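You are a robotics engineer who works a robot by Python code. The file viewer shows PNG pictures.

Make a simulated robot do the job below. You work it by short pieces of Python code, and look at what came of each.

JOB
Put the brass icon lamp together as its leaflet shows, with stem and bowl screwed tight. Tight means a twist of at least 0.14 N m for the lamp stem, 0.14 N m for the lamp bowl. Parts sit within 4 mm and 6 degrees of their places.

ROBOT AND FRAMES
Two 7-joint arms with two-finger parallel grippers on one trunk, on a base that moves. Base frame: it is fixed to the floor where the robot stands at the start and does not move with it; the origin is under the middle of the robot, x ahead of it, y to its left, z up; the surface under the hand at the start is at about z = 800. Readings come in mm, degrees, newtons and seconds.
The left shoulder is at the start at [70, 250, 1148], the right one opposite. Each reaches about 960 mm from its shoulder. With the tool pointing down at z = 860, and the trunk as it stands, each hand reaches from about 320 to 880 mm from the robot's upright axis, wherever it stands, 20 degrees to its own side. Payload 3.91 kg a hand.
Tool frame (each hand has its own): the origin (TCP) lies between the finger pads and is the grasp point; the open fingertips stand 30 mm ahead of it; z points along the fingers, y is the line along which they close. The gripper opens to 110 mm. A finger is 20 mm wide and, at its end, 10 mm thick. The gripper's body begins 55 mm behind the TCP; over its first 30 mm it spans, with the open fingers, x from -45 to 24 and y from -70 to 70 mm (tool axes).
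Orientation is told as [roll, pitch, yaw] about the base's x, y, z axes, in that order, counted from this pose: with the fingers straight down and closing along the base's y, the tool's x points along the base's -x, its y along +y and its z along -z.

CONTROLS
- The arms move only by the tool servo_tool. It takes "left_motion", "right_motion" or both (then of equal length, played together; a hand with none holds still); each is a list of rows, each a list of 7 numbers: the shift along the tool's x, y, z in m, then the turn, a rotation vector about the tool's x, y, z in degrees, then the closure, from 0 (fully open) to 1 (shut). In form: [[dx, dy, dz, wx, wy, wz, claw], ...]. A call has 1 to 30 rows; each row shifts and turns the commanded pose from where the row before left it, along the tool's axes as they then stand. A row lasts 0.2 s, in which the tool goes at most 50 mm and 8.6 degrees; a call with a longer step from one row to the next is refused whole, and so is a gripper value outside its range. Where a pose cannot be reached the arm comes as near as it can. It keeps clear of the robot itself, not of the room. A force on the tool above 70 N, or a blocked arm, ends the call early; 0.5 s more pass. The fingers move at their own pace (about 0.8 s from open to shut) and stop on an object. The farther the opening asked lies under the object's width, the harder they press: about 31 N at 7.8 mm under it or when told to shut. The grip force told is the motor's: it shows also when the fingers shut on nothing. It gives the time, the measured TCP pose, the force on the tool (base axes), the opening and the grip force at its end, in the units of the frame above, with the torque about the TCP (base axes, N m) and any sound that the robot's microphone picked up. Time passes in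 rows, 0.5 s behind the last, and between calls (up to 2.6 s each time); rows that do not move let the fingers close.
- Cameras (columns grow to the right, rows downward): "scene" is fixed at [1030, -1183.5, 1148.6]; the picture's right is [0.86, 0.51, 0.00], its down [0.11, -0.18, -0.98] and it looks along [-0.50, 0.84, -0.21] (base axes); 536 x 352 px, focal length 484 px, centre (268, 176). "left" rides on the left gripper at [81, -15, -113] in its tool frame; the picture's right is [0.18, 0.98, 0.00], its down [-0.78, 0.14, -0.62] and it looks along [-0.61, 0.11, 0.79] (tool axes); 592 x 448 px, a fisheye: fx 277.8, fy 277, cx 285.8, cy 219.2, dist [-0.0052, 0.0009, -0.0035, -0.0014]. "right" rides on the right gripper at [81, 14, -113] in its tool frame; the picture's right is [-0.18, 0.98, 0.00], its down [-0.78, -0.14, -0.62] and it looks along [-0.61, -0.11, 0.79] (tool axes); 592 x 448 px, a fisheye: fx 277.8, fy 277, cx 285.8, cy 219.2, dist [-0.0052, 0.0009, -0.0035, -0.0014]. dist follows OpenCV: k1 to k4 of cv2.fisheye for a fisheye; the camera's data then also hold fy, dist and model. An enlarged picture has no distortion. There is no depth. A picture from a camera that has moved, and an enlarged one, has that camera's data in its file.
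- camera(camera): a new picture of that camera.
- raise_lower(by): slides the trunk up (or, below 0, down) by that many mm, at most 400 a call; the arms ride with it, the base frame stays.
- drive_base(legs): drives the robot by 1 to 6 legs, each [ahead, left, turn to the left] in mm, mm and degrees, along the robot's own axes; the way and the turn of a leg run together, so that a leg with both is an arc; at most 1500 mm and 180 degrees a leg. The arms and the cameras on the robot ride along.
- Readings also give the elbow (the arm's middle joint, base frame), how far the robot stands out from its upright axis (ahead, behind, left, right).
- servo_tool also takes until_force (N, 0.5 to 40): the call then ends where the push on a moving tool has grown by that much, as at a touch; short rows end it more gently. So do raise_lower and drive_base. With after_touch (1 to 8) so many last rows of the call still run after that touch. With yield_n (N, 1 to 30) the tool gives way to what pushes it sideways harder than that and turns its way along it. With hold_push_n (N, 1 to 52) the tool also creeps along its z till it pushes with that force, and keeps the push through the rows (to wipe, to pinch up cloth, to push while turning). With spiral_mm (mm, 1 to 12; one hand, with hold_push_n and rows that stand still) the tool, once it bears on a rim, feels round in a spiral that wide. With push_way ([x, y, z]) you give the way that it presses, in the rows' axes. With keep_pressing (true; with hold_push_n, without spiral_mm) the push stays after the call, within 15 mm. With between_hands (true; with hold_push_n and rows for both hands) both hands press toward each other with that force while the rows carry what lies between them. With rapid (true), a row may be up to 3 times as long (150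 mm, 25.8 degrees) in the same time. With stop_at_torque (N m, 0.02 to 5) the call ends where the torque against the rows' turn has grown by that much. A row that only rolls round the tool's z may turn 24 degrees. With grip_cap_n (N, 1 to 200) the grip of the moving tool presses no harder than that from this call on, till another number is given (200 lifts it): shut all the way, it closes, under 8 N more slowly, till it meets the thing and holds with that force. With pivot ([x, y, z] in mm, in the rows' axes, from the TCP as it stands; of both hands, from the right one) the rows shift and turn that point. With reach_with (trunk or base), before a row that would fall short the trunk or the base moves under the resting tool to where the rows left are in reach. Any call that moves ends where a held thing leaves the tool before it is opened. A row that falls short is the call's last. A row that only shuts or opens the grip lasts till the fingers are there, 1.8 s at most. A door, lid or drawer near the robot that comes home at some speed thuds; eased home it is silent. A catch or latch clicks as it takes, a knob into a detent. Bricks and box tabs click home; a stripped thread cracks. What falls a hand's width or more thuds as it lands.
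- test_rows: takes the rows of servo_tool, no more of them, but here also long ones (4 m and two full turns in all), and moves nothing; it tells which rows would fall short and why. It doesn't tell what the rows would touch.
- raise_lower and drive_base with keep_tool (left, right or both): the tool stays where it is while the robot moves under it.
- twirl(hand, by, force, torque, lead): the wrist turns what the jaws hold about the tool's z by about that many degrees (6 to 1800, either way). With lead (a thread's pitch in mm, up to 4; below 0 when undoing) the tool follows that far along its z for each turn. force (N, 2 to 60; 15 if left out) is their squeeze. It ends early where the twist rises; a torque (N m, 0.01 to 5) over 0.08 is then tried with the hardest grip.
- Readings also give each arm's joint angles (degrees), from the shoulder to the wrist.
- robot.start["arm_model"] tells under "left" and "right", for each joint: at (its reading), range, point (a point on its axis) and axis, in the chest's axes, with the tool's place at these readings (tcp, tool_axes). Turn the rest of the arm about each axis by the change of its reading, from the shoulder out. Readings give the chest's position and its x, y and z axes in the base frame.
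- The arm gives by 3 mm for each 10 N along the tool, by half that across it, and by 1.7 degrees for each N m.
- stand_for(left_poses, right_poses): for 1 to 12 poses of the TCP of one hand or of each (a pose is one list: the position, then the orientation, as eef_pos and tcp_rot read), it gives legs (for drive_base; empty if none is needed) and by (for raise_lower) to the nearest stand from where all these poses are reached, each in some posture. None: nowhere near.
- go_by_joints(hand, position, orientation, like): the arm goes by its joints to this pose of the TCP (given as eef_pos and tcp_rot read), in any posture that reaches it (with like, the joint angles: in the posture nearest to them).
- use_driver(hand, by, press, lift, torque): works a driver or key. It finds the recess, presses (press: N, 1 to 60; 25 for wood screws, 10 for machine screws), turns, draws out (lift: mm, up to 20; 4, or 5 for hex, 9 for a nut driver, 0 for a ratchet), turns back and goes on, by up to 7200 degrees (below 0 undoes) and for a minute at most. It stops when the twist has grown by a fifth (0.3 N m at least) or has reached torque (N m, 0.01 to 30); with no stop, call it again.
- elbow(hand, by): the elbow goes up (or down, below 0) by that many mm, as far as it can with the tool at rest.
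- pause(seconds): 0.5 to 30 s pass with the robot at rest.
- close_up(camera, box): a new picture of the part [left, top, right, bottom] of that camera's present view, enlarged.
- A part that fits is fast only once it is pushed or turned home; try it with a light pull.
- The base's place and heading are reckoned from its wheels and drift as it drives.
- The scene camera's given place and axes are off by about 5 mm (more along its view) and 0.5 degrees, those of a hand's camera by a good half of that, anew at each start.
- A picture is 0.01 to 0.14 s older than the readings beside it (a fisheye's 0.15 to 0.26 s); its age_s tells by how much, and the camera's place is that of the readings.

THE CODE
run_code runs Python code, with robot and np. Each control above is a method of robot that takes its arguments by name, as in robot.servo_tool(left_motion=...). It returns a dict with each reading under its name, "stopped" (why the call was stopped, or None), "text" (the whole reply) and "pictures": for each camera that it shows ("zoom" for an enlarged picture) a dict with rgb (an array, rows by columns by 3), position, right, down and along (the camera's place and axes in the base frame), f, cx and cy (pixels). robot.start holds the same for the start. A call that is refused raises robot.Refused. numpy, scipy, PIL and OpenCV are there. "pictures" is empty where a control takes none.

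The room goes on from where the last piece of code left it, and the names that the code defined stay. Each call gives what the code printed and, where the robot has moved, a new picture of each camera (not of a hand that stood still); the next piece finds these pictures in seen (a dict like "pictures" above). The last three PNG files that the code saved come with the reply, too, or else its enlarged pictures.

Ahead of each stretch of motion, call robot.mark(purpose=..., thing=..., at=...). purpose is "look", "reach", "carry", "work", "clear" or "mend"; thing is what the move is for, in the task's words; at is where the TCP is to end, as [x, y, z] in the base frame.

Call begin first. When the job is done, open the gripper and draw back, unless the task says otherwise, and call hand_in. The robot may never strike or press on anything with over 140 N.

Request:
begin()

```text
The code runs in /workdir/runs/start0.
time_s: 0.0
left_eef_pos: [592.2, -0.7, 1059.6]
left_tcp_rot: [0.1, 0.0, 0.1]
left_contact_force: [0.0, 0.1, 0.1]
left_wrist_torque: [-0.02, -0.01, 0.02]
left_gripper_width: 110.3
left_grip_force: 0.1
left_joint angles: [81.2, 11.6, -62.1, 87.6, 79.2, -115.3, 71.4]
left_elbow: [462.0, 314.9, 1095.6]
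right_eef_pos: [383.6, -432.1, 1094.6]
right_tcp_rot: [0.0, 0.0, 0.0]
right_contact_force: [0.2, -0.1, 0.7]
right_wrist_torque: [0.0, 0.02, 0.0]
right_gripper_width: 110.1
right_grip_force: 0.1
right_joint angles: [50.2, 83.0, -22.4, 126.3, -76.4, 115.0, -136.5]
right_elbow: [124.6, -644.1, 1125.2]
trunk travel left (down, up): [-583.0, 357.0]
robot x, y, heading: [-1.9, -1.9, -0.1]
stands out: [642.0, 290.0, 390.0, 726.0]
chest position: [4.6, -1.5, 1146.5]
chest axes: [[1.0, 0.0, -0.0034], [0.0, 1.0, 0.0017], [0.0034, -0.0017, 1.0]]
at 0 s; pictures: scene, right, left
```

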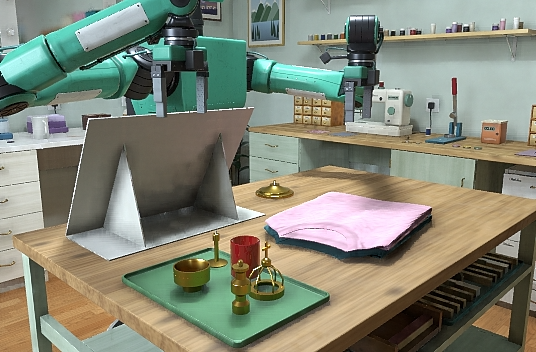

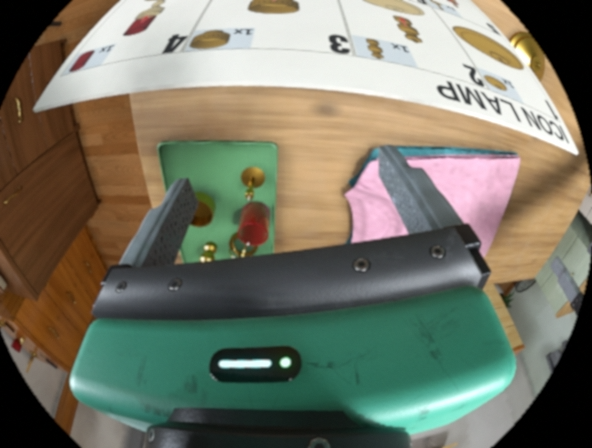

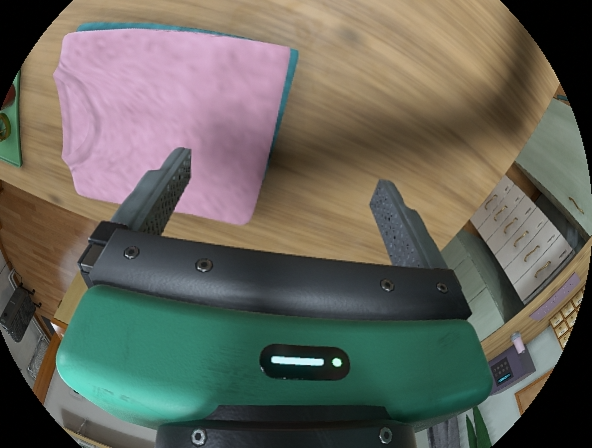

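```python
from PIL import Image
s=robot.start
print(s.keys())
for k,p in s['pictures'].items():
    print(k,{a:b for a,b in p.items() if a!='rgb'})
print(s['arm_model'])
r=robot.close_up(camera='scene',box=[150,210,330,330]);Image.fromarray(r['pictures']['zoom']['rgb']).save('a.png')
print({a:b for a,b in r['pictures']['zoom'].items() if a!='rgb'})
r=robot.close_up(camera='right',box=[30,0,330,150]);Image.fromarray(r['pictures']['zoom']['rgb']).rotate(180).save('b.png')
r=robot.close_up(camera='right',box=[300,0,590,170]);Image.fromarray(r['pictures']['zoom']['rgb']).rotate(180).save('c.png')
```

```text
dict_keys(['stopped', 'text', 'time_s', 'left_eef_pos', 'left_tcp_rot', 'left_contact_force', 'left_wrist_torque', 'left_gripper_width', 'left_grip_force', 'left_joint angles', 'left_elbow', 'right_eef_pos', 'right_tcp_rot', 'right_contact_force', 'right_wrist_torque', 'right_gripper_width', 'right_grip_force', 'right_joint angles', 'right_elbow', 'trunk travel left (down, up)', 'robot x, y, heading', 'stands out', 'chest position', 'chest axes', 'pictures', 'arm_model'])
scene {'position': array([ 1030. , -1183.5,  1148.6]), 'right': array([0.861 , 0.5087, 0.    ]), 'down': array([ 0.1088, -0.1842, -0.9768]), 'along': array([-0.4969,  0.841 , -0.214 ]), 'f': 483.6, 'cx': 268.0, 'cy': 176.0, 'age_s': 0.04}
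right {'position': array([ 303.5, -418.3, 1207.2]), 'right': array([1.777e-01, 9.841e-01, 6.000e-04]), 'down': array([ 0.7766, -0.1406,  0.6141]), 'along': array([ 0.6043, -0.1087, -0.7892]), 'f': 277.8, 'cx': 285.8, 'cy': 219.2, 'fy': 277.0, 'dist': array([-0.0052,  0.0009, -0.0035, -0.0014]), 'model': 'fisheye', 'age_s': 0.214}
left {'position': array([ 510.2,  -16. , 1171.5]), 'right': array([-0.1783,  0.984 ,  0.0015]), 'down': array([0.7757, 0.1396, 0.6155]), 'along': array([ 0.6054,  0.1109, -0.7882]), 'f': 277.8, 'cx': 285.8, 'cy': 219.2, 'fy': 277.0, 'dist': array([-0.0052,  0.0009, -0.0035, -0.0014]), 'model': 'fisheye', 'age_s': 0.221}
{'left': {'at': [81.24, 11.61, -62.12, 87.58, 79.19, -115.31, 71.43], 'range': [[-66.0, 170.0], [-23.0, 147.0], [-147.0, 147.0], [2.0, 144.0], [-164.0, 164.0], [-115.0, 115.0], [-172.0, 172.0]], 'point': [[66.1, 176.3, 0.3], [66.1, 251.9, 0.1], [182.3, 276.0, -17.4], [458.4, 315.0, -49.6], [511.5, 218.4, -1.9], [583.5, 3.1, 106.5], [583.8, 3.0, 51.5]], 'axis': [[0.0, -1.0, 0.0017], [0.1489, 0.0017, 0.9889], [-0.9686, -0.201, 0.1462], [-0.0386, -0.4595, -0.8873], [-0.2862, 0.8559, -0.4308], [-0.9476, -0.3193, -0.0049], [-0.0058, 0.0019, 1.0]], 'slides': [False, False, False, False, False, False, False], 'tcp': [584.6, 2.7, -83.5], 'tool_axes': [[-1.0, -0.001, -0.0058], [-0.0009, 1.0, -0.0019], [0.0058, -0.0019, -1.0]]}, 'right': {'at': [50.17, 83.04, -22.4, 126.33, -76.45, 114.96, -136.45], 'range': [[-66.0, 170.0], [-23.0, 147.0], [-147.0, 147.0], [2.0, 144.0], [-164.0, 164.0], [-115.0, 115.0], [-172.0, 172.0]], 'point': [[66.1, -172.5, 0.8], [66.1, -248.1, 1.0], [77.3, -367.2, -8.1], [121.0, -644.2, -19.9], [210.5, -585.6, 34.7], [375.1, -428.0, 141.4], [375.4, -428.2, 86.4]], 'axis': [[0.0, -1.0, 0.0017], [-0.6379, -0.0013, -0.7701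], [0.0934, -0.9928, -0.0757], [-0.4637, -0.1106, 0.8791], [0.6545, 0.626, 0.424], [-0.6892, 0.7245, -0.0059], [0.0056, -0.0027, -1.0]], 'slides': [False, False, False, False, False, False, False], 'tcp': [376.2, -428.6, -48.6], 'tool_axes': [[-1.0, -0.0004, -0.0056], [-0.0004, 1.0, -0.0027], [0.0056, -0.0027, -1.0]]}}
{'position': array([ 1030. , -1183.5,  1148.6]), 'right': array([0.861 , 0.5087, 0.    ]), 'down': array([ 0.1088, -0.1842, -0.9768]), 'along': array([-0.4969,  0.841 , -0.214 ]), 'f': 1418.4, 'cx': 350.1, 'cy': -99.7, 'age_s': 0.04}
at 0 s; pictures: a.png, b.png, c.png
```

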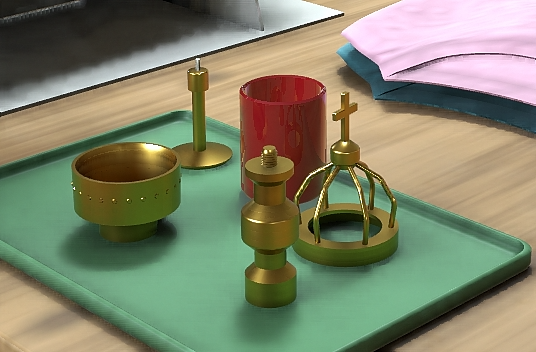

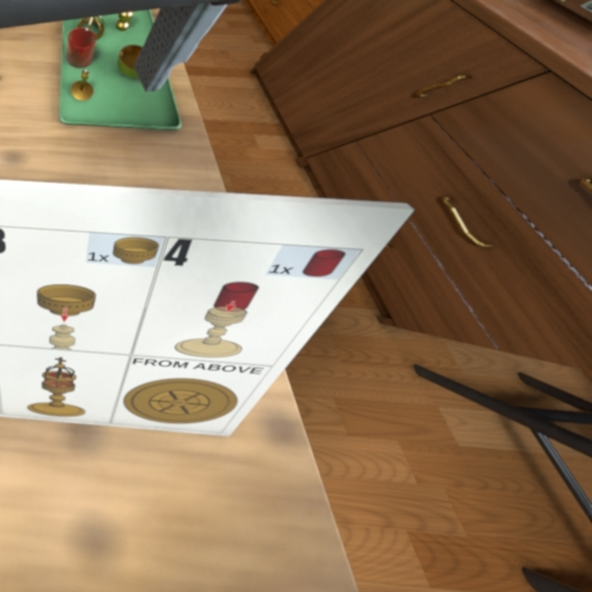

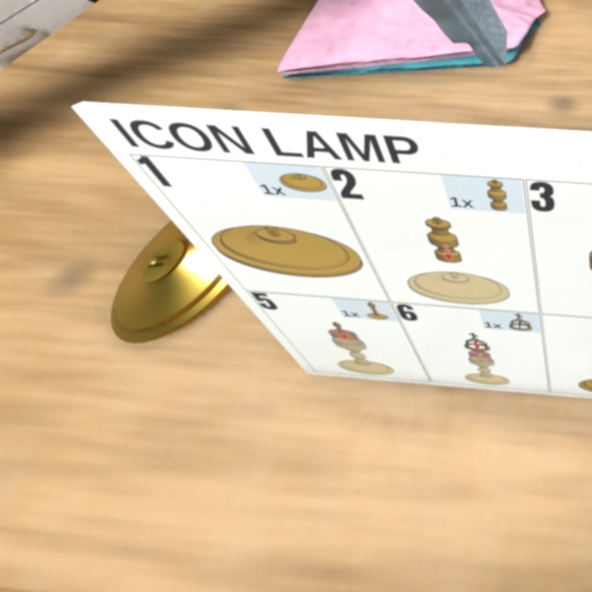

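```python
def zoom(cam,box,name=None,rot=0,scale=1):
    r=robot.close_up(camera=cam,box=[int(b) for b in box]); p=r['pictures']['zoom']
    if name:
        im=Image.fromarray(p['rgb']).rotate(rot,expand=True)
        if scale!=1: im=im.resize((int(im.width*scale),int(im.height*scale)),Image.LANCZOS)
        im.save(name)
    return p
p=zoom('right',[410,0,500,50],'a.png',180,1.5)
p=zoom('right',[340,0,440,65],'b.png',180,1.5)
p=zoom('right',[200,0,320,60],'c.png',180,1.5)
```

```text
at 0 s; pictures: a.png, b.png, c.png
```

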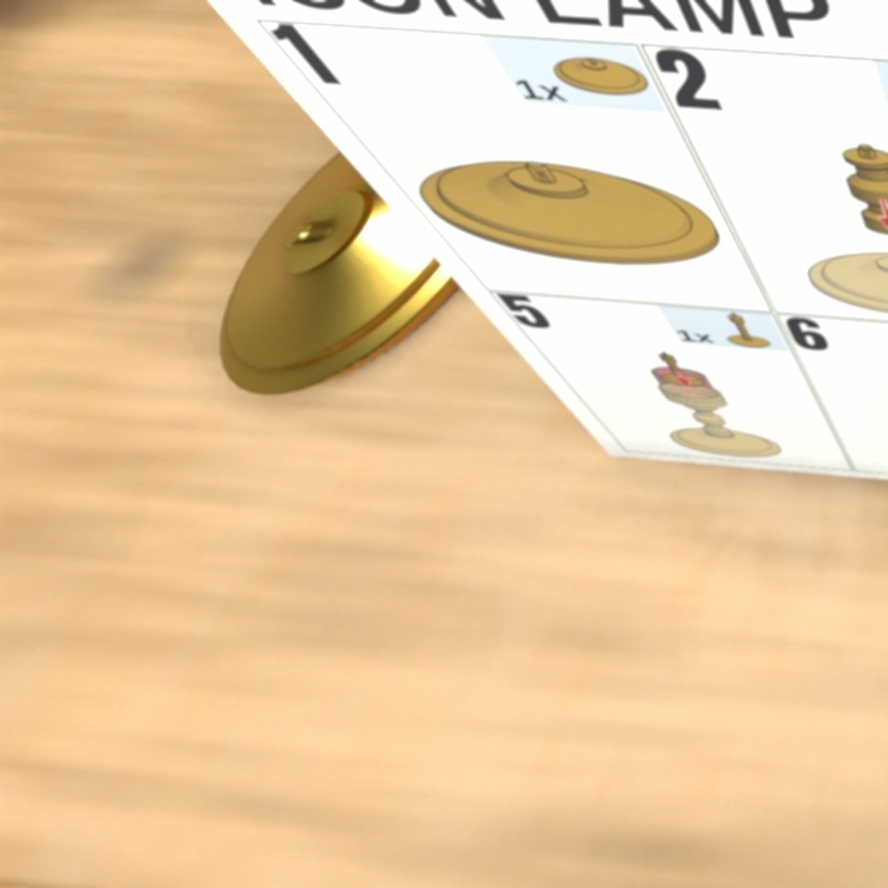

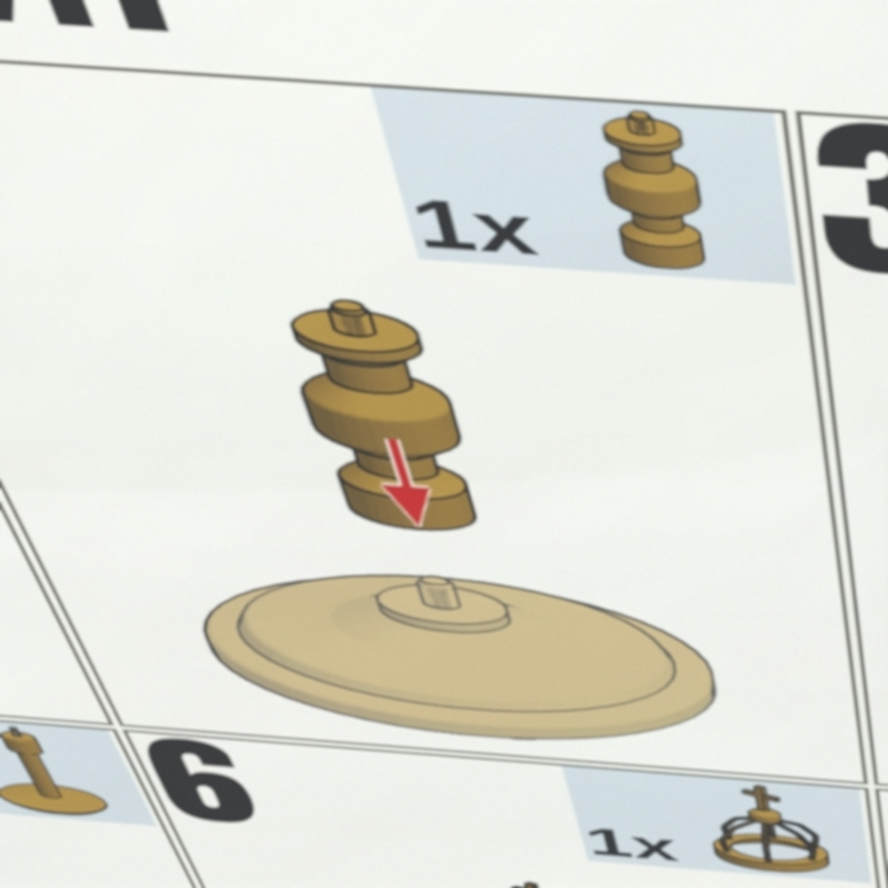

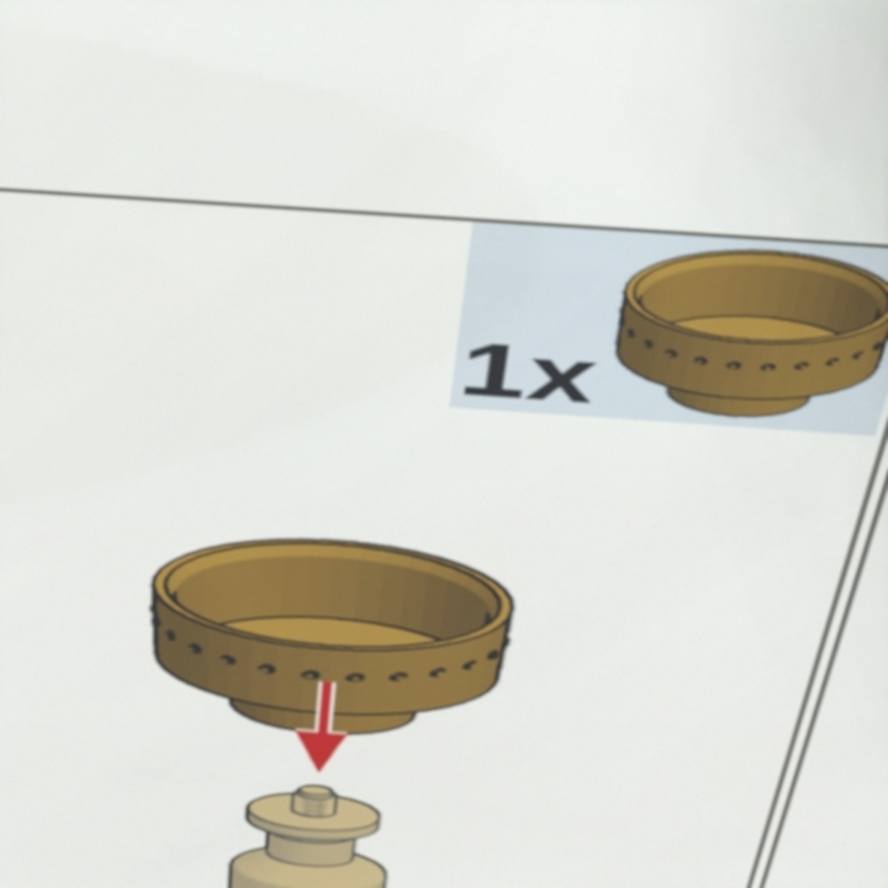

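```python
pa=zoom('right',[360,0,480,10],'a.png',180,1.6)
pb=zoom('right',[240,0,400,10],'b.png',180,1.6)
pc=zoom('right',[110,0,260,10],'c.png',180,1.6)
```

```text
at 0 s; pictures: a.png, b.png, c.png
```

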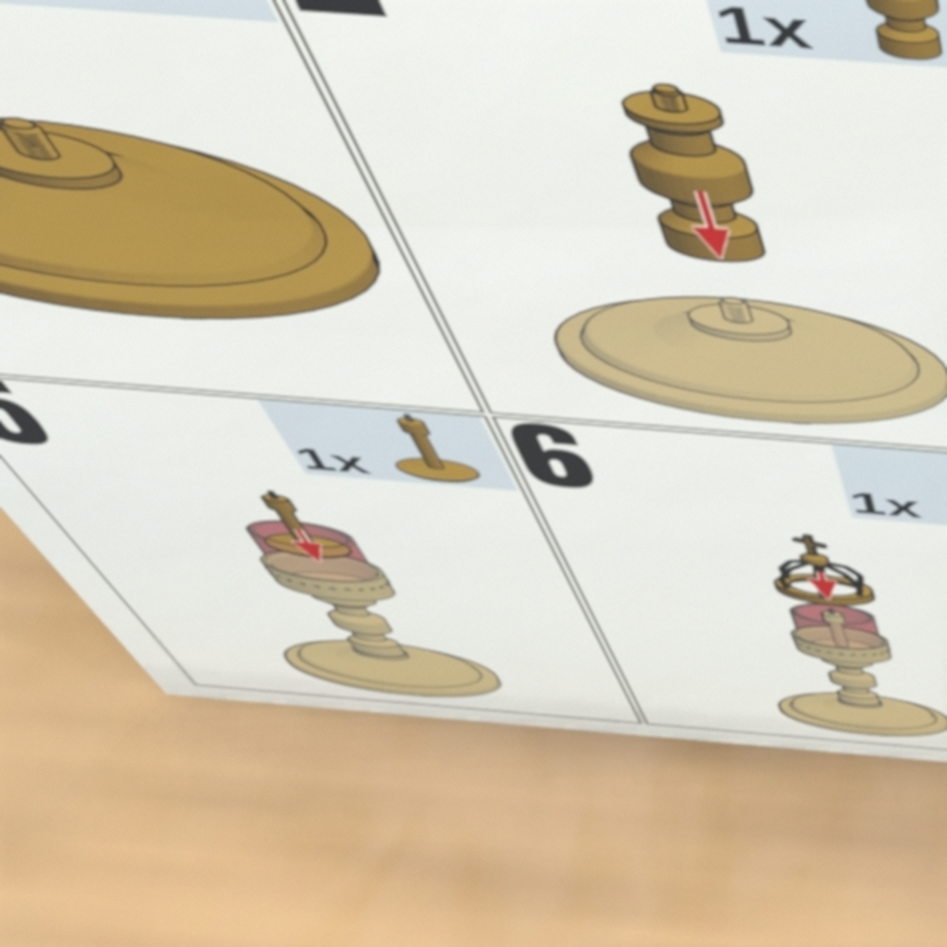

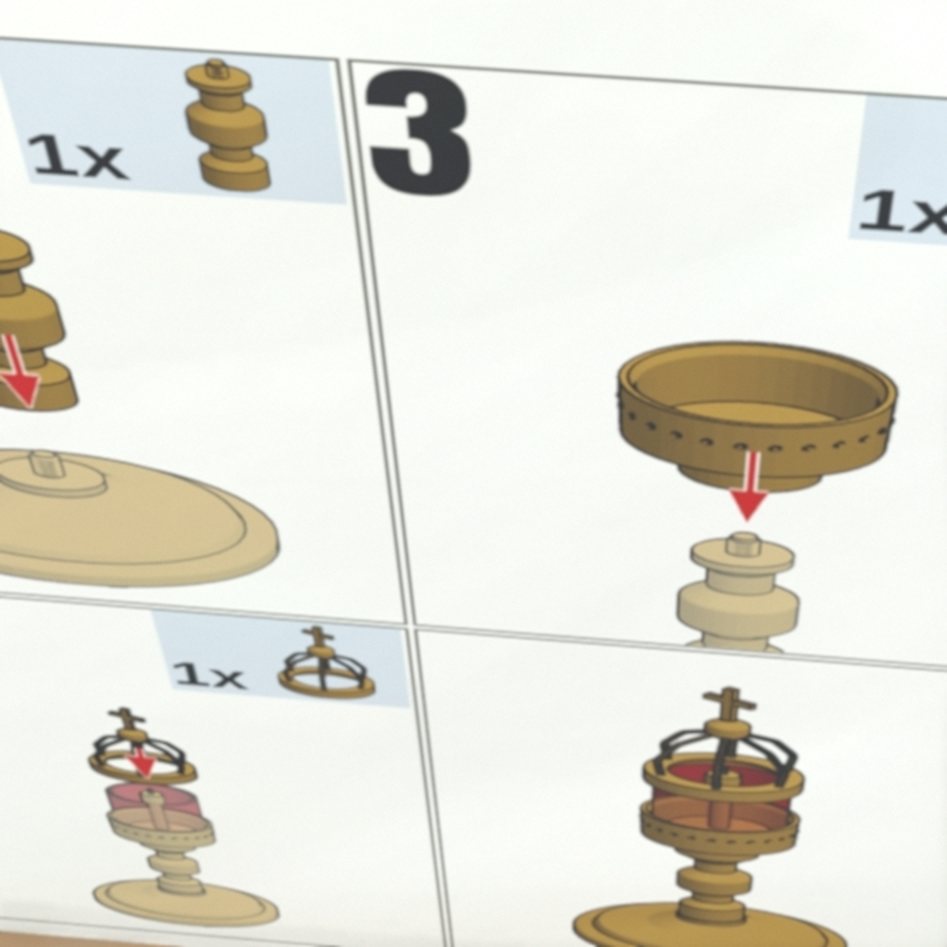

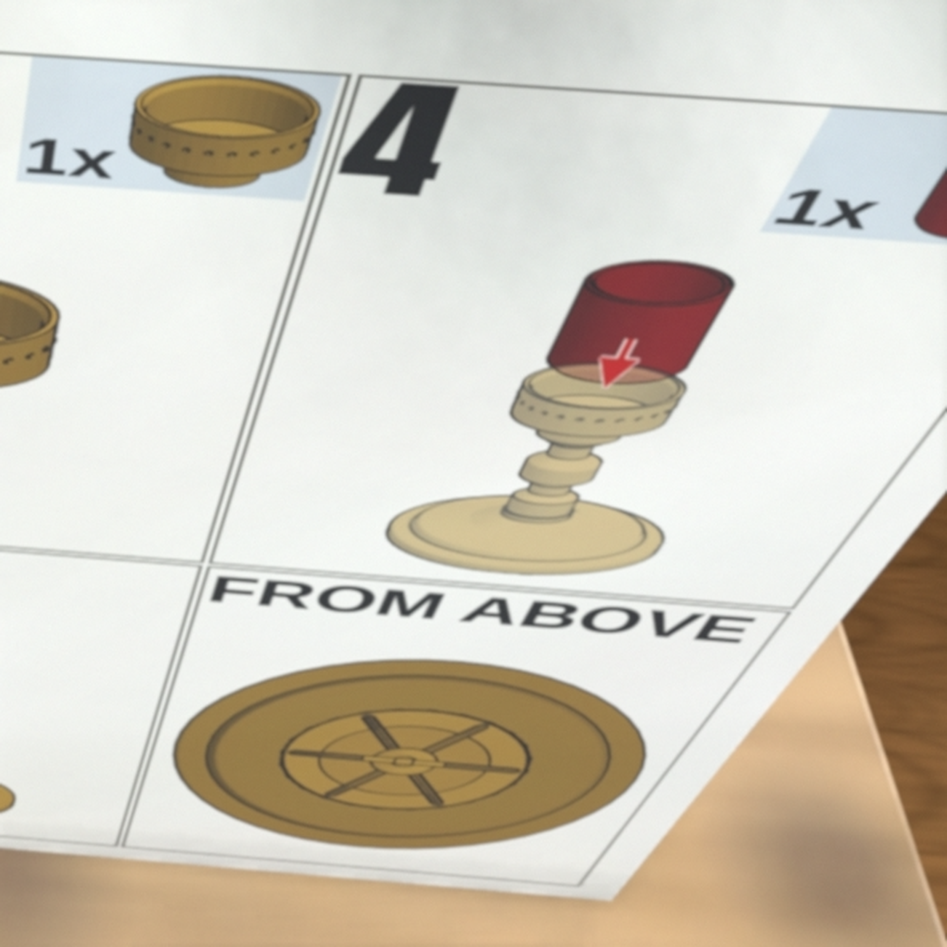

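```python
import cv2
from scipy.spatial.transform import Rotation as Rot
def ray(p,u,v):
    x=(u-p['cx'])/p['f']; y=(v-p['cy'])/p.get('fy',p['f'])
    if p.get('model')=='fisheye':
        rd=np.hypot(x,y); th=rd; k=p['dist']
        for _ in range(20):
            th=rd/(1+k[0]*th**2+k[1]*th**4+k[2]*th**6+k[3]*th**8)
        d=np.array([np.sin(th)*x/max(rd,1e-9),np.sin(th)*y/max(rd,1e-9),np.cos(th)])
    else: d=np.array([x,y,1.])
    w=d[0]*np.array(p['right'])+d[1]*np.array(p['down'])+d[2]*np.array(p['along'])
    return np.array(p['position'],float),w/np.linalg.norm(w)
def proj(p,X):
    d=np.atleast_2d(np.array(X,float))-p['position']
    c=np.stack([d@p['right'],d@p['down'],d@p['along']],1)
    if p.get('model')=='fisheye':
        r=np.hypot(c[:,0],c[:,1]); th=np.arctan2(r,c[:,2]);k=p['dist']
        rd=th*(1+k[0]*th**2+k[1]*th**4+k[2]*th**6+k[3]*th**8)
        x=rd*c[:,0]/r;y=rd*c[:,1]/r
    else: x=c[:,0]/c[:,2];y=c[:,1]/c[:,2]
    return np.stack([x*p['f']+p['cx'],y*p.get('fy',p['f'])+p['cy']],1)
def onz(p,u,v,z):
    o,d=ray(p,u,v); return o+d*(z-o[2])/d[2]
def tri(*rays):
    A=np.zeros((3,3));b=np.zeros(3)
    for o,d in rays:
        M=np.eye(3)-np.outer(d,d);A+=M;b+=M@o
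    X=np.linalg.solve(A,b)
    return X,[float(np.linalg.norm(np.cross(X-o,d))) for o,d in rays]
np.set_printoptions(precision=2,suppress=True)
Z={}
Z['s_foot']=zoom('scene',[240,165,310,211],'a.png',0,2)
Z['s_1']=zoom('scene',[160,225,260,300],'b.png',0,2)
Z['s_2']=zoom('scene',[200,232,310,322],'c.png',0,2)
for k in Z: print(k,Z[k]['f'],Z[k]['cx'],Z[k]['cy'],Z[k]['rgb'].shape)
```

```text
s_foot 3700.3 214.4 84.2 (352, 536, 3)
s_1 2269.5 540.2 -230.0 (352, 536, 3)
s_2 1891.2 318.8 -219.0 (352, 536, 3)
at 0 s; pictures: a.png, b.png, c.png
```

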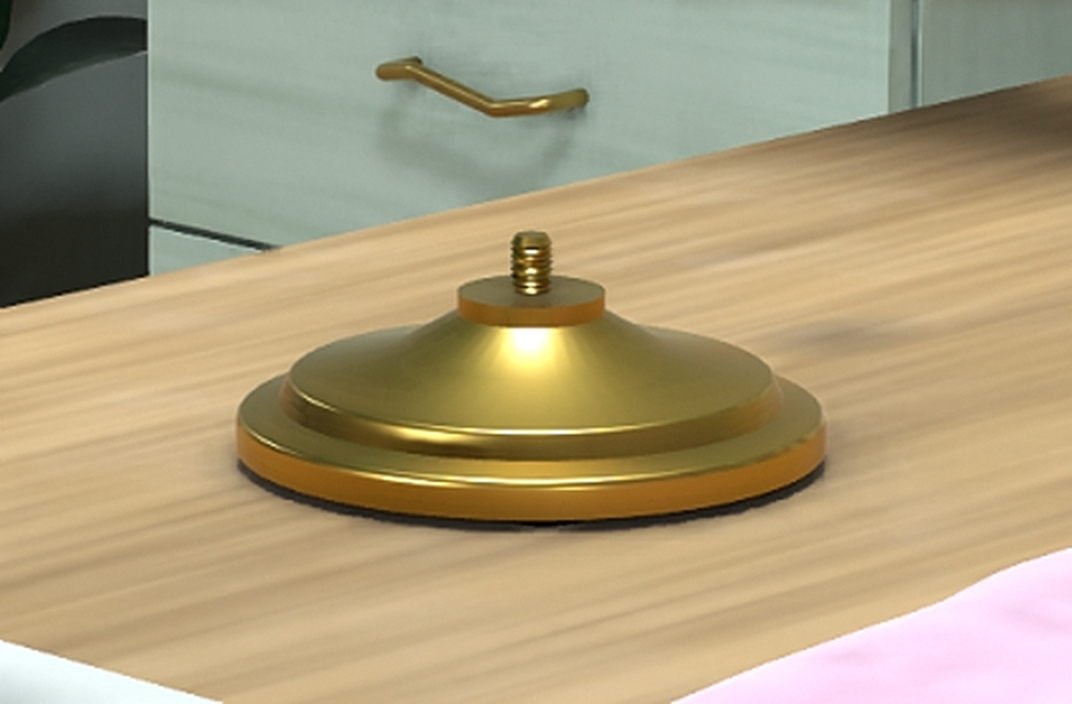

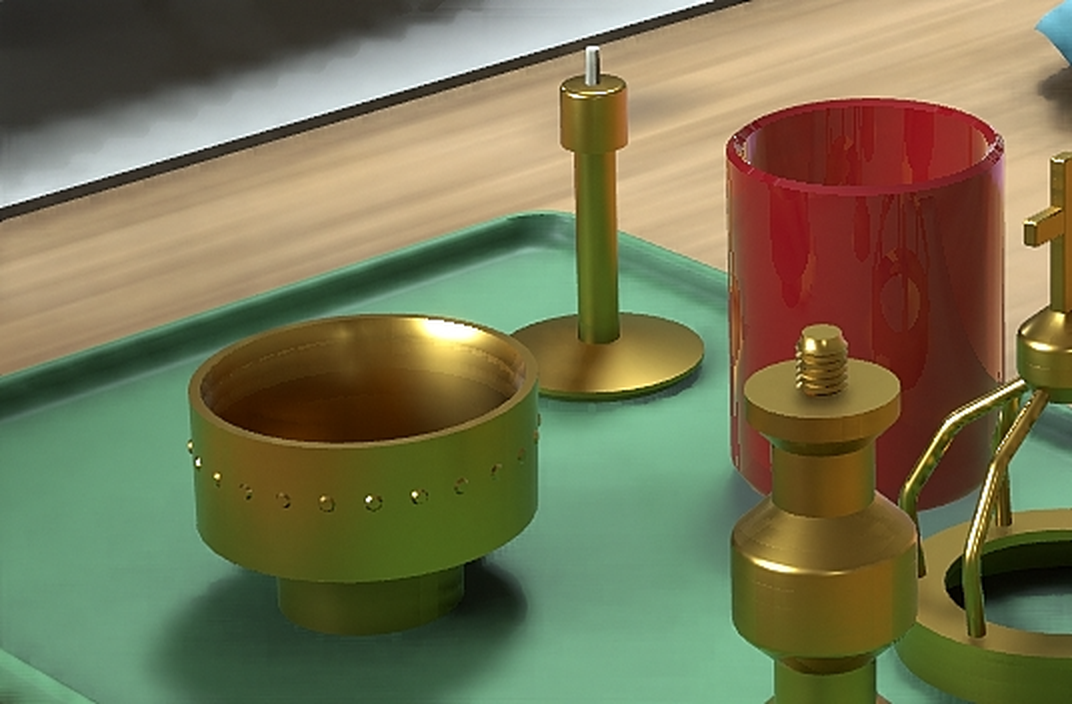

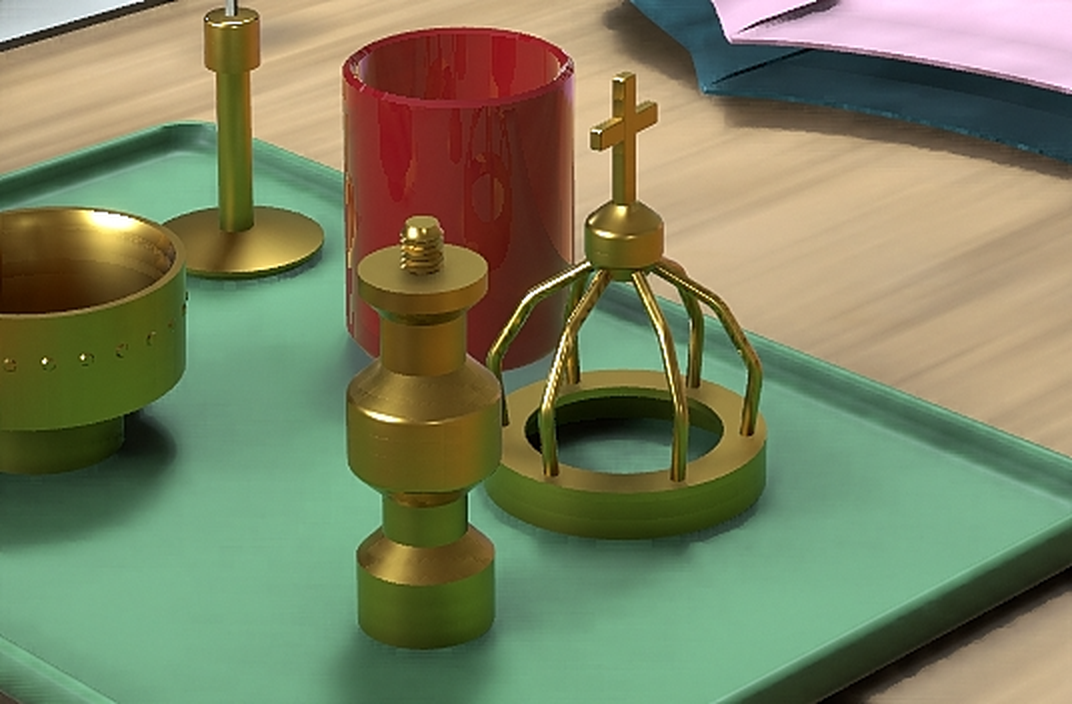

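```python
Z['r_tray']=zoom('right',[175,160,285,270],'a.png',0,1.6)
Z['r_foot']=zoom('right',[500,25,560,85],'b.png',0,1.6)
Z['l_tray']=zoom('left',[0,60,40,180],'c.png',0,1.6)
for k in Z: print(k,Z[k]['f'],Z[k]['cx'],Z[k]['cy'],Z[k]['rgb'].shape)
```

```text
s_foot 3700.3 214.4 84.2 (352, 536, 3)
s_1 2269.5 540.2 -230.0 (352, 536, 3)
s_2 1891.2 318.8 -219.0 (352, 536, 3)
r_tray 1387.9 595.4 319.2 (592, 592, 3)
r_foot 408.0 -283.2 874.9 (592, 592, 3)
l_tray 304.4 652.6 652.6 (592, 592, 3)
at 0 s; pictures: a.png, b.png, c.png
```

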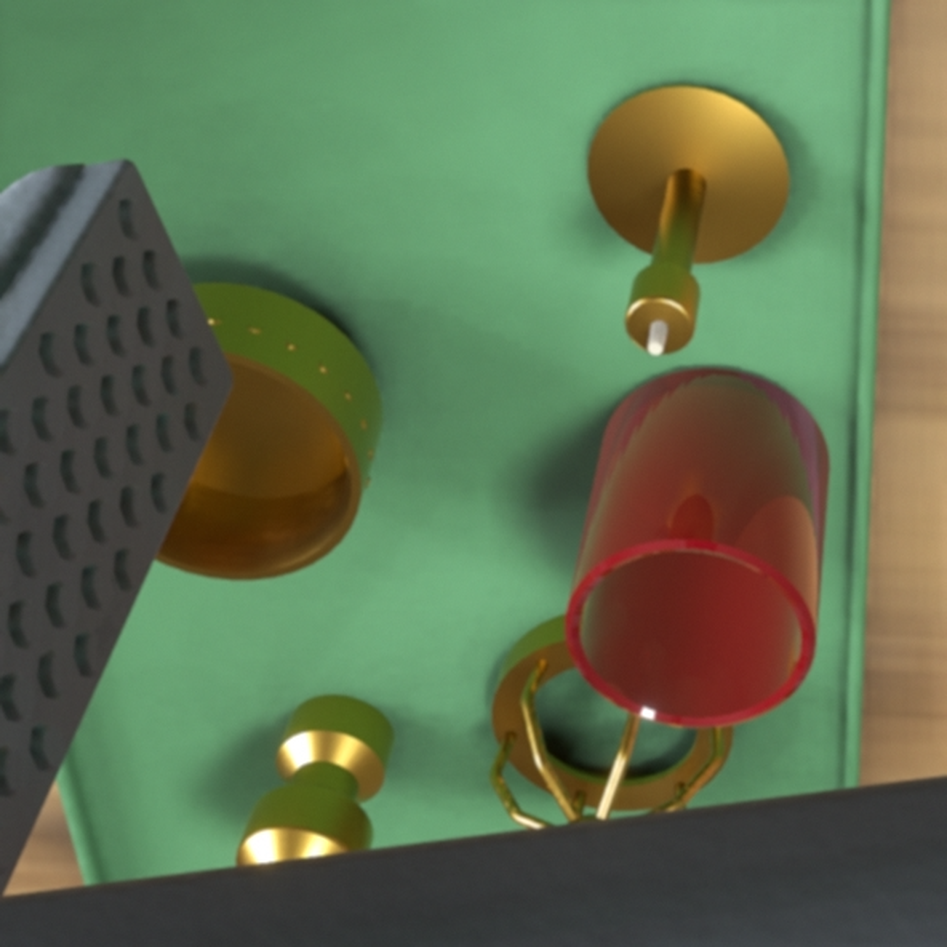

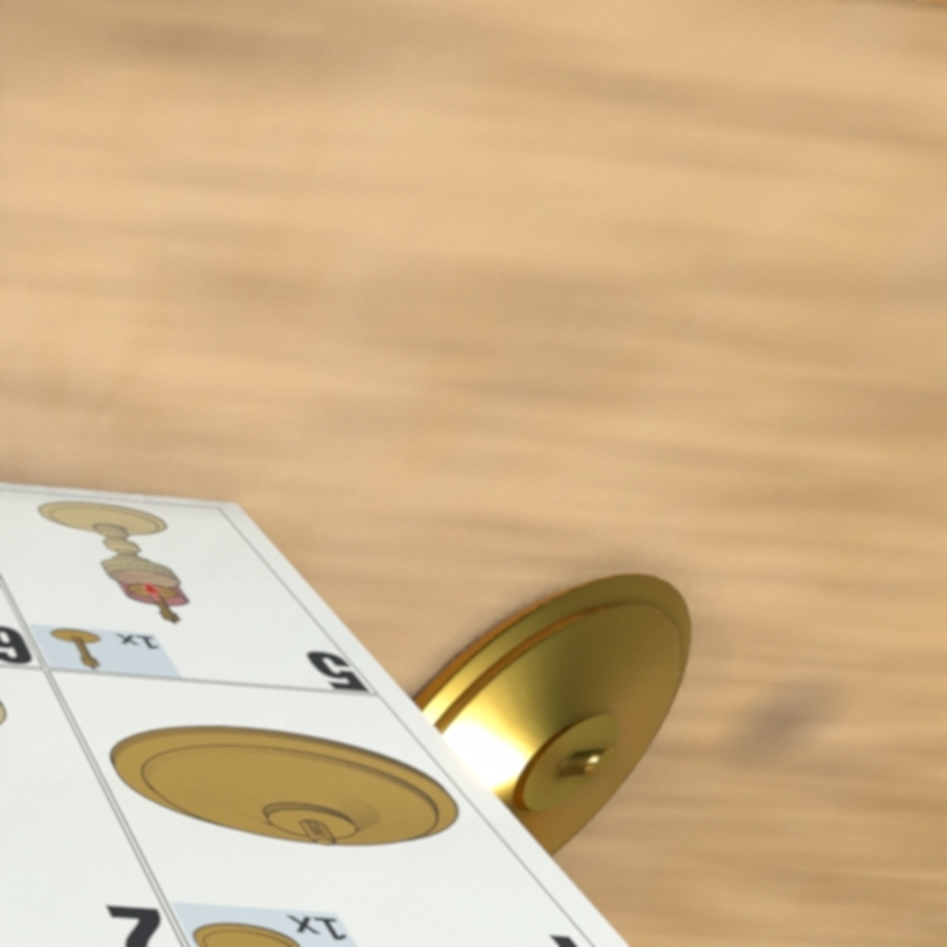

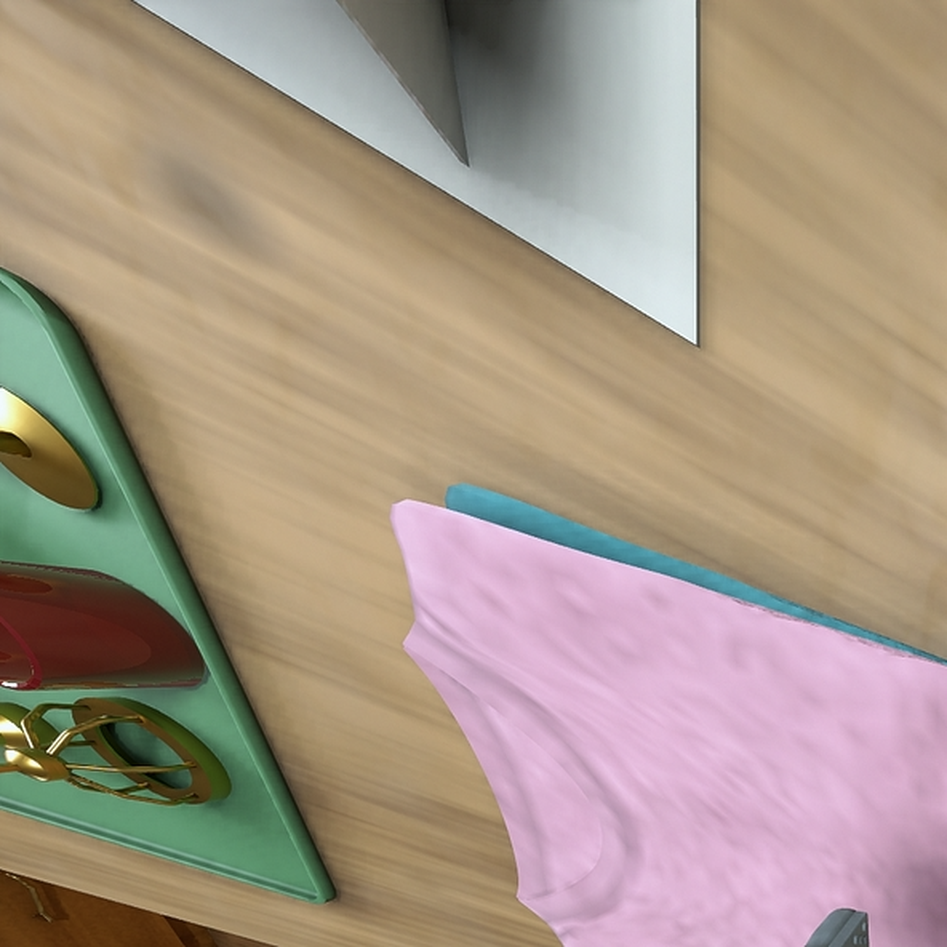

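```python
def R_(k,u,v,sc): return ray(Z[k],u/sc,v/sc)
S0=s['pictures']
print('foot stud top',tri(R_('s_foot',531,236,2),R_('r_foot',594,762,1.6)))
print('foot collar top',tri(R_('s_foot',531,292,2),R_('r_foot',568,763,1.6)))
print('wick top',tri(R_('s_1',592,47,2),R_('r_tray',656,348,1.6)))
print('wick head top',tri(R_('s_1',593,84,2),R_('r_tray',660,326,1.6)))
print('wick base',tri(R_('s_1',599,354,2),R_('r_tray',688,174,1.6)))
print('glass top',tri(R_('s_1',865,147,2),R_('r_tray',691,632,1.6)))
print('bowl top',tri(R_('s_1',363,381,2),R_('r_tray',222,466,1.6)))
print('crown ring top',tri(R_('s_2',625,431,2),R_('r_tray',612,722,1.6),R_('l_tray',146,752,1.6)))
print('stem low cone',tri(R_('s_2',426,557,2),R_('r_tray',332,766,1.6)))
print('stand corner', tri(R_('l_tray',698,346,1.6),ray(S0['scene'],265.5,213.5)))
print('leaflet top corners',tri(ray(S0['scene'],252,107),ray(S0['right'],578,154)),tri(ray(S0['scene'],88,118),ray(S0['right'],34,110)))
for nm,(u,v) in {'stand corner2':(108,260),'stand c3':(66,236),'table c':(13,236),'tray1':(123,276),'tray2':(238,347),'tray3':(330,296),'table c2':(330,165)}.items(): print(nm,onz(S0['scene'],u,v,800))
print('leaflet bottom left',onz(Z['r_foot'],232/1.6,501/1.6,800))
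for u,v in [(79,24),(298,50),(250,224),(75,197)]: print('shirt',onz(S0['left'],u,v,815))
```

```text
foot stud top (array([340.06,  20.29, 830.2 ]), [1.7225645335086206, 1.722564533508545])
foot collar top (array([339.28,  22.21, 818.89]), [1.3858632500300596, 1.3858632500299664])
wick top (array([ 520.82, -511.65,  863.94]), [2.122189104632825, 2.122189104632699])
wick head top (array([ 520.86, -511.68,  856.43]), [2.1308038623549894, 2.1308038623549503])
wick base (array([ 520.09, -511.24,  800.29]), [2.3671050064959025, 2.367105006495811])
glass top (array([ 592.41, -523.96,  860.51]), [1.8317169944740654, 1.8317169944740685])
bowl top (array([ 548.38, -614.86,  838.7 ]), [1.4909286445578875, 1.4909286445580938])
crown ring top (array([ 658.47, -567.52,  810.14]), [4.165144876710436, 1.172724865285192, 4.213957377325543])
stem low cone (array([ 659.54, -637.85,  811.31]), [1.4419232798313897, 1.4419232798314423])
stand corner (array([ 430.06, -188.75,  799.95]), [4.598656352455765, 4.598656352455886])
leaflet top corners (array([ 386.92, -170.44, 1061.39]), [1.9415910138787147, 1.9415910138788661]) (array([ 289.96, -586.32, 1064.9 ]), [3.4847383025460434, 3.4847383025462895])
stand corner2 [ 336.86 -601.36  800.  ]
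stand c3 [ 153.23 -553.61  800.  ]
table c [  55.1  -611.59  800.  ]
tray1 [ 416.11 -638.47  800.  ]
tray2 [ 711.03 -719.67  800.  ]
tray3 [ 755.39 -526.21  800.  ]
table c2 [322.94 471.34 800.  ]
leaflet bottom left [ 234.1  -139.78  800.  ]
shirt [ 492.07 -314.07  815.  ]
shirt [525.22   2.26 815.  ]
shirt [804.52 -22.51 815.  ]
shirt [ 802.15 -369.3   815.  ]
at 0 s; pictures: none, as the robot has not moved
```

```python
from scipy.optimize import least_squares
AM=s['arm_model']
R0=np.diag([-1.,1,-1])
def rotm(rpy): return Rot.from_euler('xyz',rpy,degrees=True).as_matrix()@R0
def rpy_of(R): return Rot.from_matrix(R@R0.T).as_euler('xyz',degrees=True)
def fk(hand,q,chest=None,axes=None):
    m=AM[hand]; R=np.eye(3); t=np.zeros(3); pts=[]
    for i in range(7):
        p=np.array(m['point'][i]); a=np.array(m['axis'][i]); a=a/np.linalg.norm(a)
        pts.append(R@p+t)
        Ri=Rot.from_rotvec(a*np.radians(q[i]-m['at'][i])).as_matrix()
        t=t+R@(p-Ri@p); R=R@Ri
    pts.append(R@np.array(m['tcp'])+t)
    T=R@np.array(m['tool_axes']).T
    C=np.array(s['chest axes'] if axes is None else axes).T
    c=np.array(s['chest position'] if chest is None else chest)
    return np.array(pts)@C.T+c, C@T
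print(fk('right',s['right_joint angles']))
LA=np.array([387,-170,1063.]);LB=np.array([290,-586,1063.]);LC=np.array([236,-138,797.]);LD=LC+(LB-LA)
LP=np.array([LA+(LB-LA)*a+(LC-LA)*b for a in np.linspace(0,1,30) for b in np.linspace(0,1,15)])
def segd(a,b,P):
    d=b-a;t=np.clip((P-a)@d/(d@d),0,1);return np.linalg.norm(P-a-t[:,None]*d,axis=1).min()
def clear(pts): return min(segd(pts[1],pts[3],LP),segd(pts[3],pts[5],LP))
def swivel(hand,pts):
    S,E,W=pts[1],pts[3],pts[5];n=(W-S)/np.linalg.norm(W-S)
    dn=np.array([0,0,-1.]);dn-=n*(dn@n);dn/=np.linalg.norm(dn)
    out=np.cross(dn,n)*(1 if hand=='right' else -1)
    return np.degrees(np.arctan2((E-S)@out,(E-S)@dn))
def ik(hand,pos,R,sw,h,q0=None):
    m=AM[hand];lo,hi=np.array(m['range']).T
    c=np.array(s['chest position'])+[0,0,h]
    def f(q):
        pts,T=fk(hand,q,c)
        return np.r_[pts[-1]-pos,200*Rot.from_matrix(T@R.T).as_rotvec(),(swivel(hand,pts)-sw)*.3]
    q0=np.clip(np.array(m['at'] if q0 is None else q0,float),lo+1,hi-1)
    r=least_squares(f,q0,bounds=(lo,hi))
    pts,T=fk(hand,r.x,c)
    return r.x,pts,np.linalg.norm(r.fun[:6])
print(swivel('right',fk('right',s['right_joint angles'])[0]),swivel('left',fk('left',s['left_joint angles'])[0]))
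for h in (150,350):
  for nm,pos,yaw in (('stem',[660,-638,855],34),('foot',[340,21,878],90)):
    for sw in (30,60,90,110,130):
        q,pts,e=ik('right',np.array(pos),rotm([0,0,yaw]),sw,h,[60,30,-50,80,-60,80,-60])
        print(h,nm,sw,q.round(0),'elbow',pts[3].round(0),'err %.1f clear %.0f'%(e,clear(pts)))
```

```text
(array([[  70.7 , -174.  , 1146.78],
       [  70.7 , -249.6 , 1146.85],
       [  81.94, -368.68, 1137.47],
       [ 125.76, -645.63, 1124.95],
       [ 215.41, -587.15, 1179.42],
       [ 380.31, -429.79, 1286.02],
       [ 380.39, -429.86, 1231.01],
       [ 380.66, -429.92, 1096.01]]), array([[-1., -0.,  0.],
       [-0.,  1., -0.],
       [-0., -0., -1.]]))
70.7619295489376 64.4499748336789
150 stem 30 [  94.   51. -147.   69.  -97.   33. -172.] elbow [ 331. -553. 1296.] err 94.6 clear 183
150 stem 60 [  94.   51. -147.   69.  -97.   33. -172.] elbow [ 332. -553. 1296.] err 94.6 clear 183
150 stem 90 [  93.   51. -147.   69.  -97.   33. -172.] elbow [ 332. -553. 1296.] err 94.6 clear 183
150 stem 110 [  93.   51. -147.   69.  -97.   33. -172.] elbow [ 332. -553. 1296.] err 94.6 clear 183
150 stem 130 [  93.   51. -147.   69.  -97.   33. -172.] elbow [ 332. -553. 1296.] err 94.6 clear 183
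150 foot 30 [  51.   17.  -91.  116. -129.   95. -172.] elbow [ 372. -347. 1052.] err 2.0 clear 7
150 foot 60 [  52.   17.  -92.  116. -129.   94. -172.] elbow [ 375. -348. 1056.] err 0.3 clear 4
150 foot 90 [  72.   13. -112.  116. -118.   76. -160.] elbow [ 444. -320. 1169.] err 0.0 clear 59
150 foot 110 [  87.    5. -126.  116. -111.   60. -152.] elbow [ 469. -268. 1261.] err 0.0 clear 111
150 foot 130 [  99.   -6. -137.  116. -106.   43. -146.] elbow [ 465. -195. 1342.] err 0.0 clear 153
350 stem 30 [  64.   39. -137.   43.  -98.   19. -172.] elbow [ 350. -493. 1344.] err 107.8 clear 196
350 stem 60 [  65.   39. -140.   43.  -96.   18. -172.] elbow [ 353. -490. 1346.] err 107.6 clear 197
350 stem 90 [  65.   38. -142.   43.  -94.   17. -172.] elbow [ 356. -487. 1348.] err 107.5 clear 199
350 stem 110 [  66.   38. -144.   43.  -93.   16. -172.] elbow [ 358. -486. 1349.] err 107.4 clear 199
350 stem 130 [  66.   37. -146.   43.  -92.   15. -172.] elbow [ 360. -484. 1350.] err 107.4 clear 200
350 foot 30 [  49.   11. -112.   90. -136.   66. -172.] elbow [ 364. -310. 1231.] err 3.3 clear 97
350 foot 60 [  50.   11. -113.   90. -134.   65. -172.] elbow [ 368. -308. 1235.] err 1.4 clear 98
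350 foot 90 [  56.    8. -122.   90. -129.   59. -167.] elbow [ 397. -286. 1267.] err 0.0 clear 111
350 foot 110 [  67.   -1. -138.   90. -122.   47. -156.] elbow [ 432. -229. 1326.] err 0.0 clear 141
350 foot 130 [  72.   -8. -147.   90. -118.   39. -149.] elbow [ 441. -182. 1361.] err 0.1 clear 161
at 0 s; pictures: none, as the robot has not moved
```

```python
def ik(hand,pos,R,sw,h,q0=None,free7=True):
    m=AM[hand];lo,hi=np.array(m['range']).T.copy()
    if free7: lo[6]=-720;hi[6]=720
    c=np.array(s['chest position'])+[0,0,h]
    def f(q):
        pts,T=fk(hand,q,c)
        return np.r_[pts[-1]-pos,200*Rot.from_matrix(T@R.T).as_rotvec(),(swivel(hand,pts)-sw)*.3]
    q0=np.clip(np.array(m['at'] if q0 is None else q0,float),lo+1,hi-1)
    r=least_squares(f,q0,bounds=(lo,hi))
    pts,T=fk(hand,r.x,c)
    return r.x,pts,np.linalg.norm(r.fun[:6])
for h in (150,):
  for nm,pos,yaw in (('stem',[660,-638,855],-90),('bowl',[548,-615,850],-90),('wick',[521,-511,878],-90),('via',[520,-250,1000],-90),('foot',[340,21,878],-90)):
    for sw in (30,60,90,110,130):
        q,pts,e=ik('right',np.array(pos),rotm([0,0,yaw]),sw,h,[60,30,-50,80,-60,80,-60])
        print(h,nm,sw,q.round(0),'elbow',pts[3].round(0),'err %.1f clear %.0f'%(e,clear(pts)))
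r=robot.test_rows(right_motion=[[-0.276,-0.206,0.0,0,0,90,0.5]])
print(r)
```

```text
150 stem 30 [  48.   35.   -7.   33. -152.   85. -115.] elbow [ 331. -475. 1092.] err 0.0 clear 32
150 stem 60 [  52.   42.  -39.   33. -124.   80. -108.] elbow [ 322. -509. 1123.] err 0.0 clear 62
150 stem 90 [  62.   47.  -74.   33.  -96.   71. -105.] elbow [ 328. -527. 1166.] err 0.0 clear 105
150 stem 110 [  70.   47.  -99.   33.  -77.   65. -106.] elbow [ 339. -528. 1195.] err 0.0 clear 135
150 stem 130 [  77.   45. -124.   33.  -56.   60. -108.] elbow [ 356. -520. 1221.] err 0.0 clear 162
150 bowl 30 [  21.   35.   11.   70. -152.   99. -110.] elbow [ 205. -481.  999.] err 0.0 clear 1
150 bowl 60 [  22.   51.  -15.   70. -127.   88.  -96.] elbow [ 183. -558. 1068.] err 0.0 clear 5
150 bowl 90 [  40.   65.  -56.   70. -104.   72.  -89.] elbow [ 198. -604. 1162.] err 0.0 clear 67
150 bowl 110 [ 66.  67. -97.  70. -89.  60. -87.] elbow [ 227. -611. 1226.] err 0.0 clear 113
150 bowl 130 [  90.   62. -135.   70.  -71.   48.  -90.] elbow [ 268. -598. 1282.] err 0.0 clear 153
150 wick 30 [  13.   31.    9.   91. -151.  108.  -97.] elbow [ 168. -457.  968.] err 0.0 clear 7
150 wick 60 [  15.   51.  -14.   91. -127.   94.  -80.] elbow [ 154. -558. 1055.] err 0.0 clear 5
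150 wick 90 [  38.   68.  -57.   91. -108.   74.  -70.] elbow [ 181. -614. 1174.] err 0.0 clear 73
150 wick 110 [  77.   70. -108.   91.  -96.   60.  -67.] elbow [ 220. -619. 1256.] err 0.0 clear 123
150 wick 130 [ 103.   61. -147.   91.  -82.   45.  -67.] elbow [ 270. -595. 1327.] err 0.0 clear 160
150 via 30 [  36.   38.  -35.  113. -125.  115.  -44.] elbow [ 273. -484. 1043.] err 0.7 clear 9
150 via 60 [  43.   44.  -46.  112. -118.  107.  -39.] elbow [ 284. -517. 1088.] err 0.0 clear 33
150 via 90 [  77.   53.  -90.  112. -102.   83.  -30.] elbow [ 319. -558. 1238.] err 0.0 clear 171
150 via 110 [ 101.   49. -121.  112.  -92.   66.  -28.] elbow [ 344. -539. 1340.] err 0.0 clear 195
150 via 130 [ 117.   38. -144.  112.  -81.   49.  -29.] elbow [ 365. -486. 1430.] err 0.0 clear 195
150 foot 30 [  23.   11.  -64.  116. -152.  114.  -16.] elbow [ 234. -308.  936.] err 0.0 clear 39
150 foot 60 [  47.   17.  -88.  116. -132.   97.    5.] elbow [ 357. -348. 1034.] err 0.0 clear 2
150 foot 90 [  72.   13. -112.  116. -118.   76.   20.] elbow [ 444. -320. 1169.] err 0.0 clear 59
150 foot 110 [  87.    5. -126.  116. -111.   60.   27.] elbow [ 469. -268. 1261.] err 0.0 clear 111
150 foot 130 [  99.   -6. -137.  116. -106.   43.   34.] elbow [ 465. -195. 1342.] err 0.0 clear 153
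{'stopped': None, 'text': 'every row is in reach', 'every row is in reach': '', 'pictures': {}}
at 0 s; pictures: scene
```

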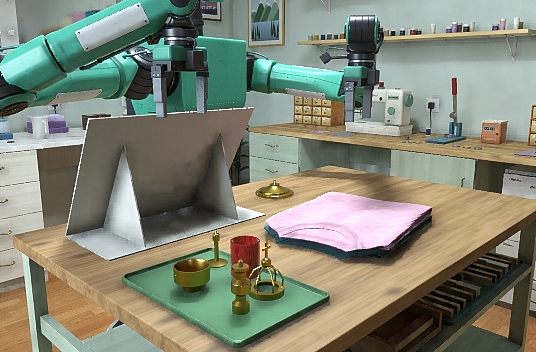

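```python
Z['s_rh']=zoom('scene',[0,0,270,150],'a.png',0,2)
Z['s_lh']=zoom('scene',[240,0,440,130],'b.png',0,2)
Z['s_cr']=zoom('scene',[235,232,305,305],'c.png',0,2)
```

```text
at 0 s; pictures: a.png, b.png, c.png
```

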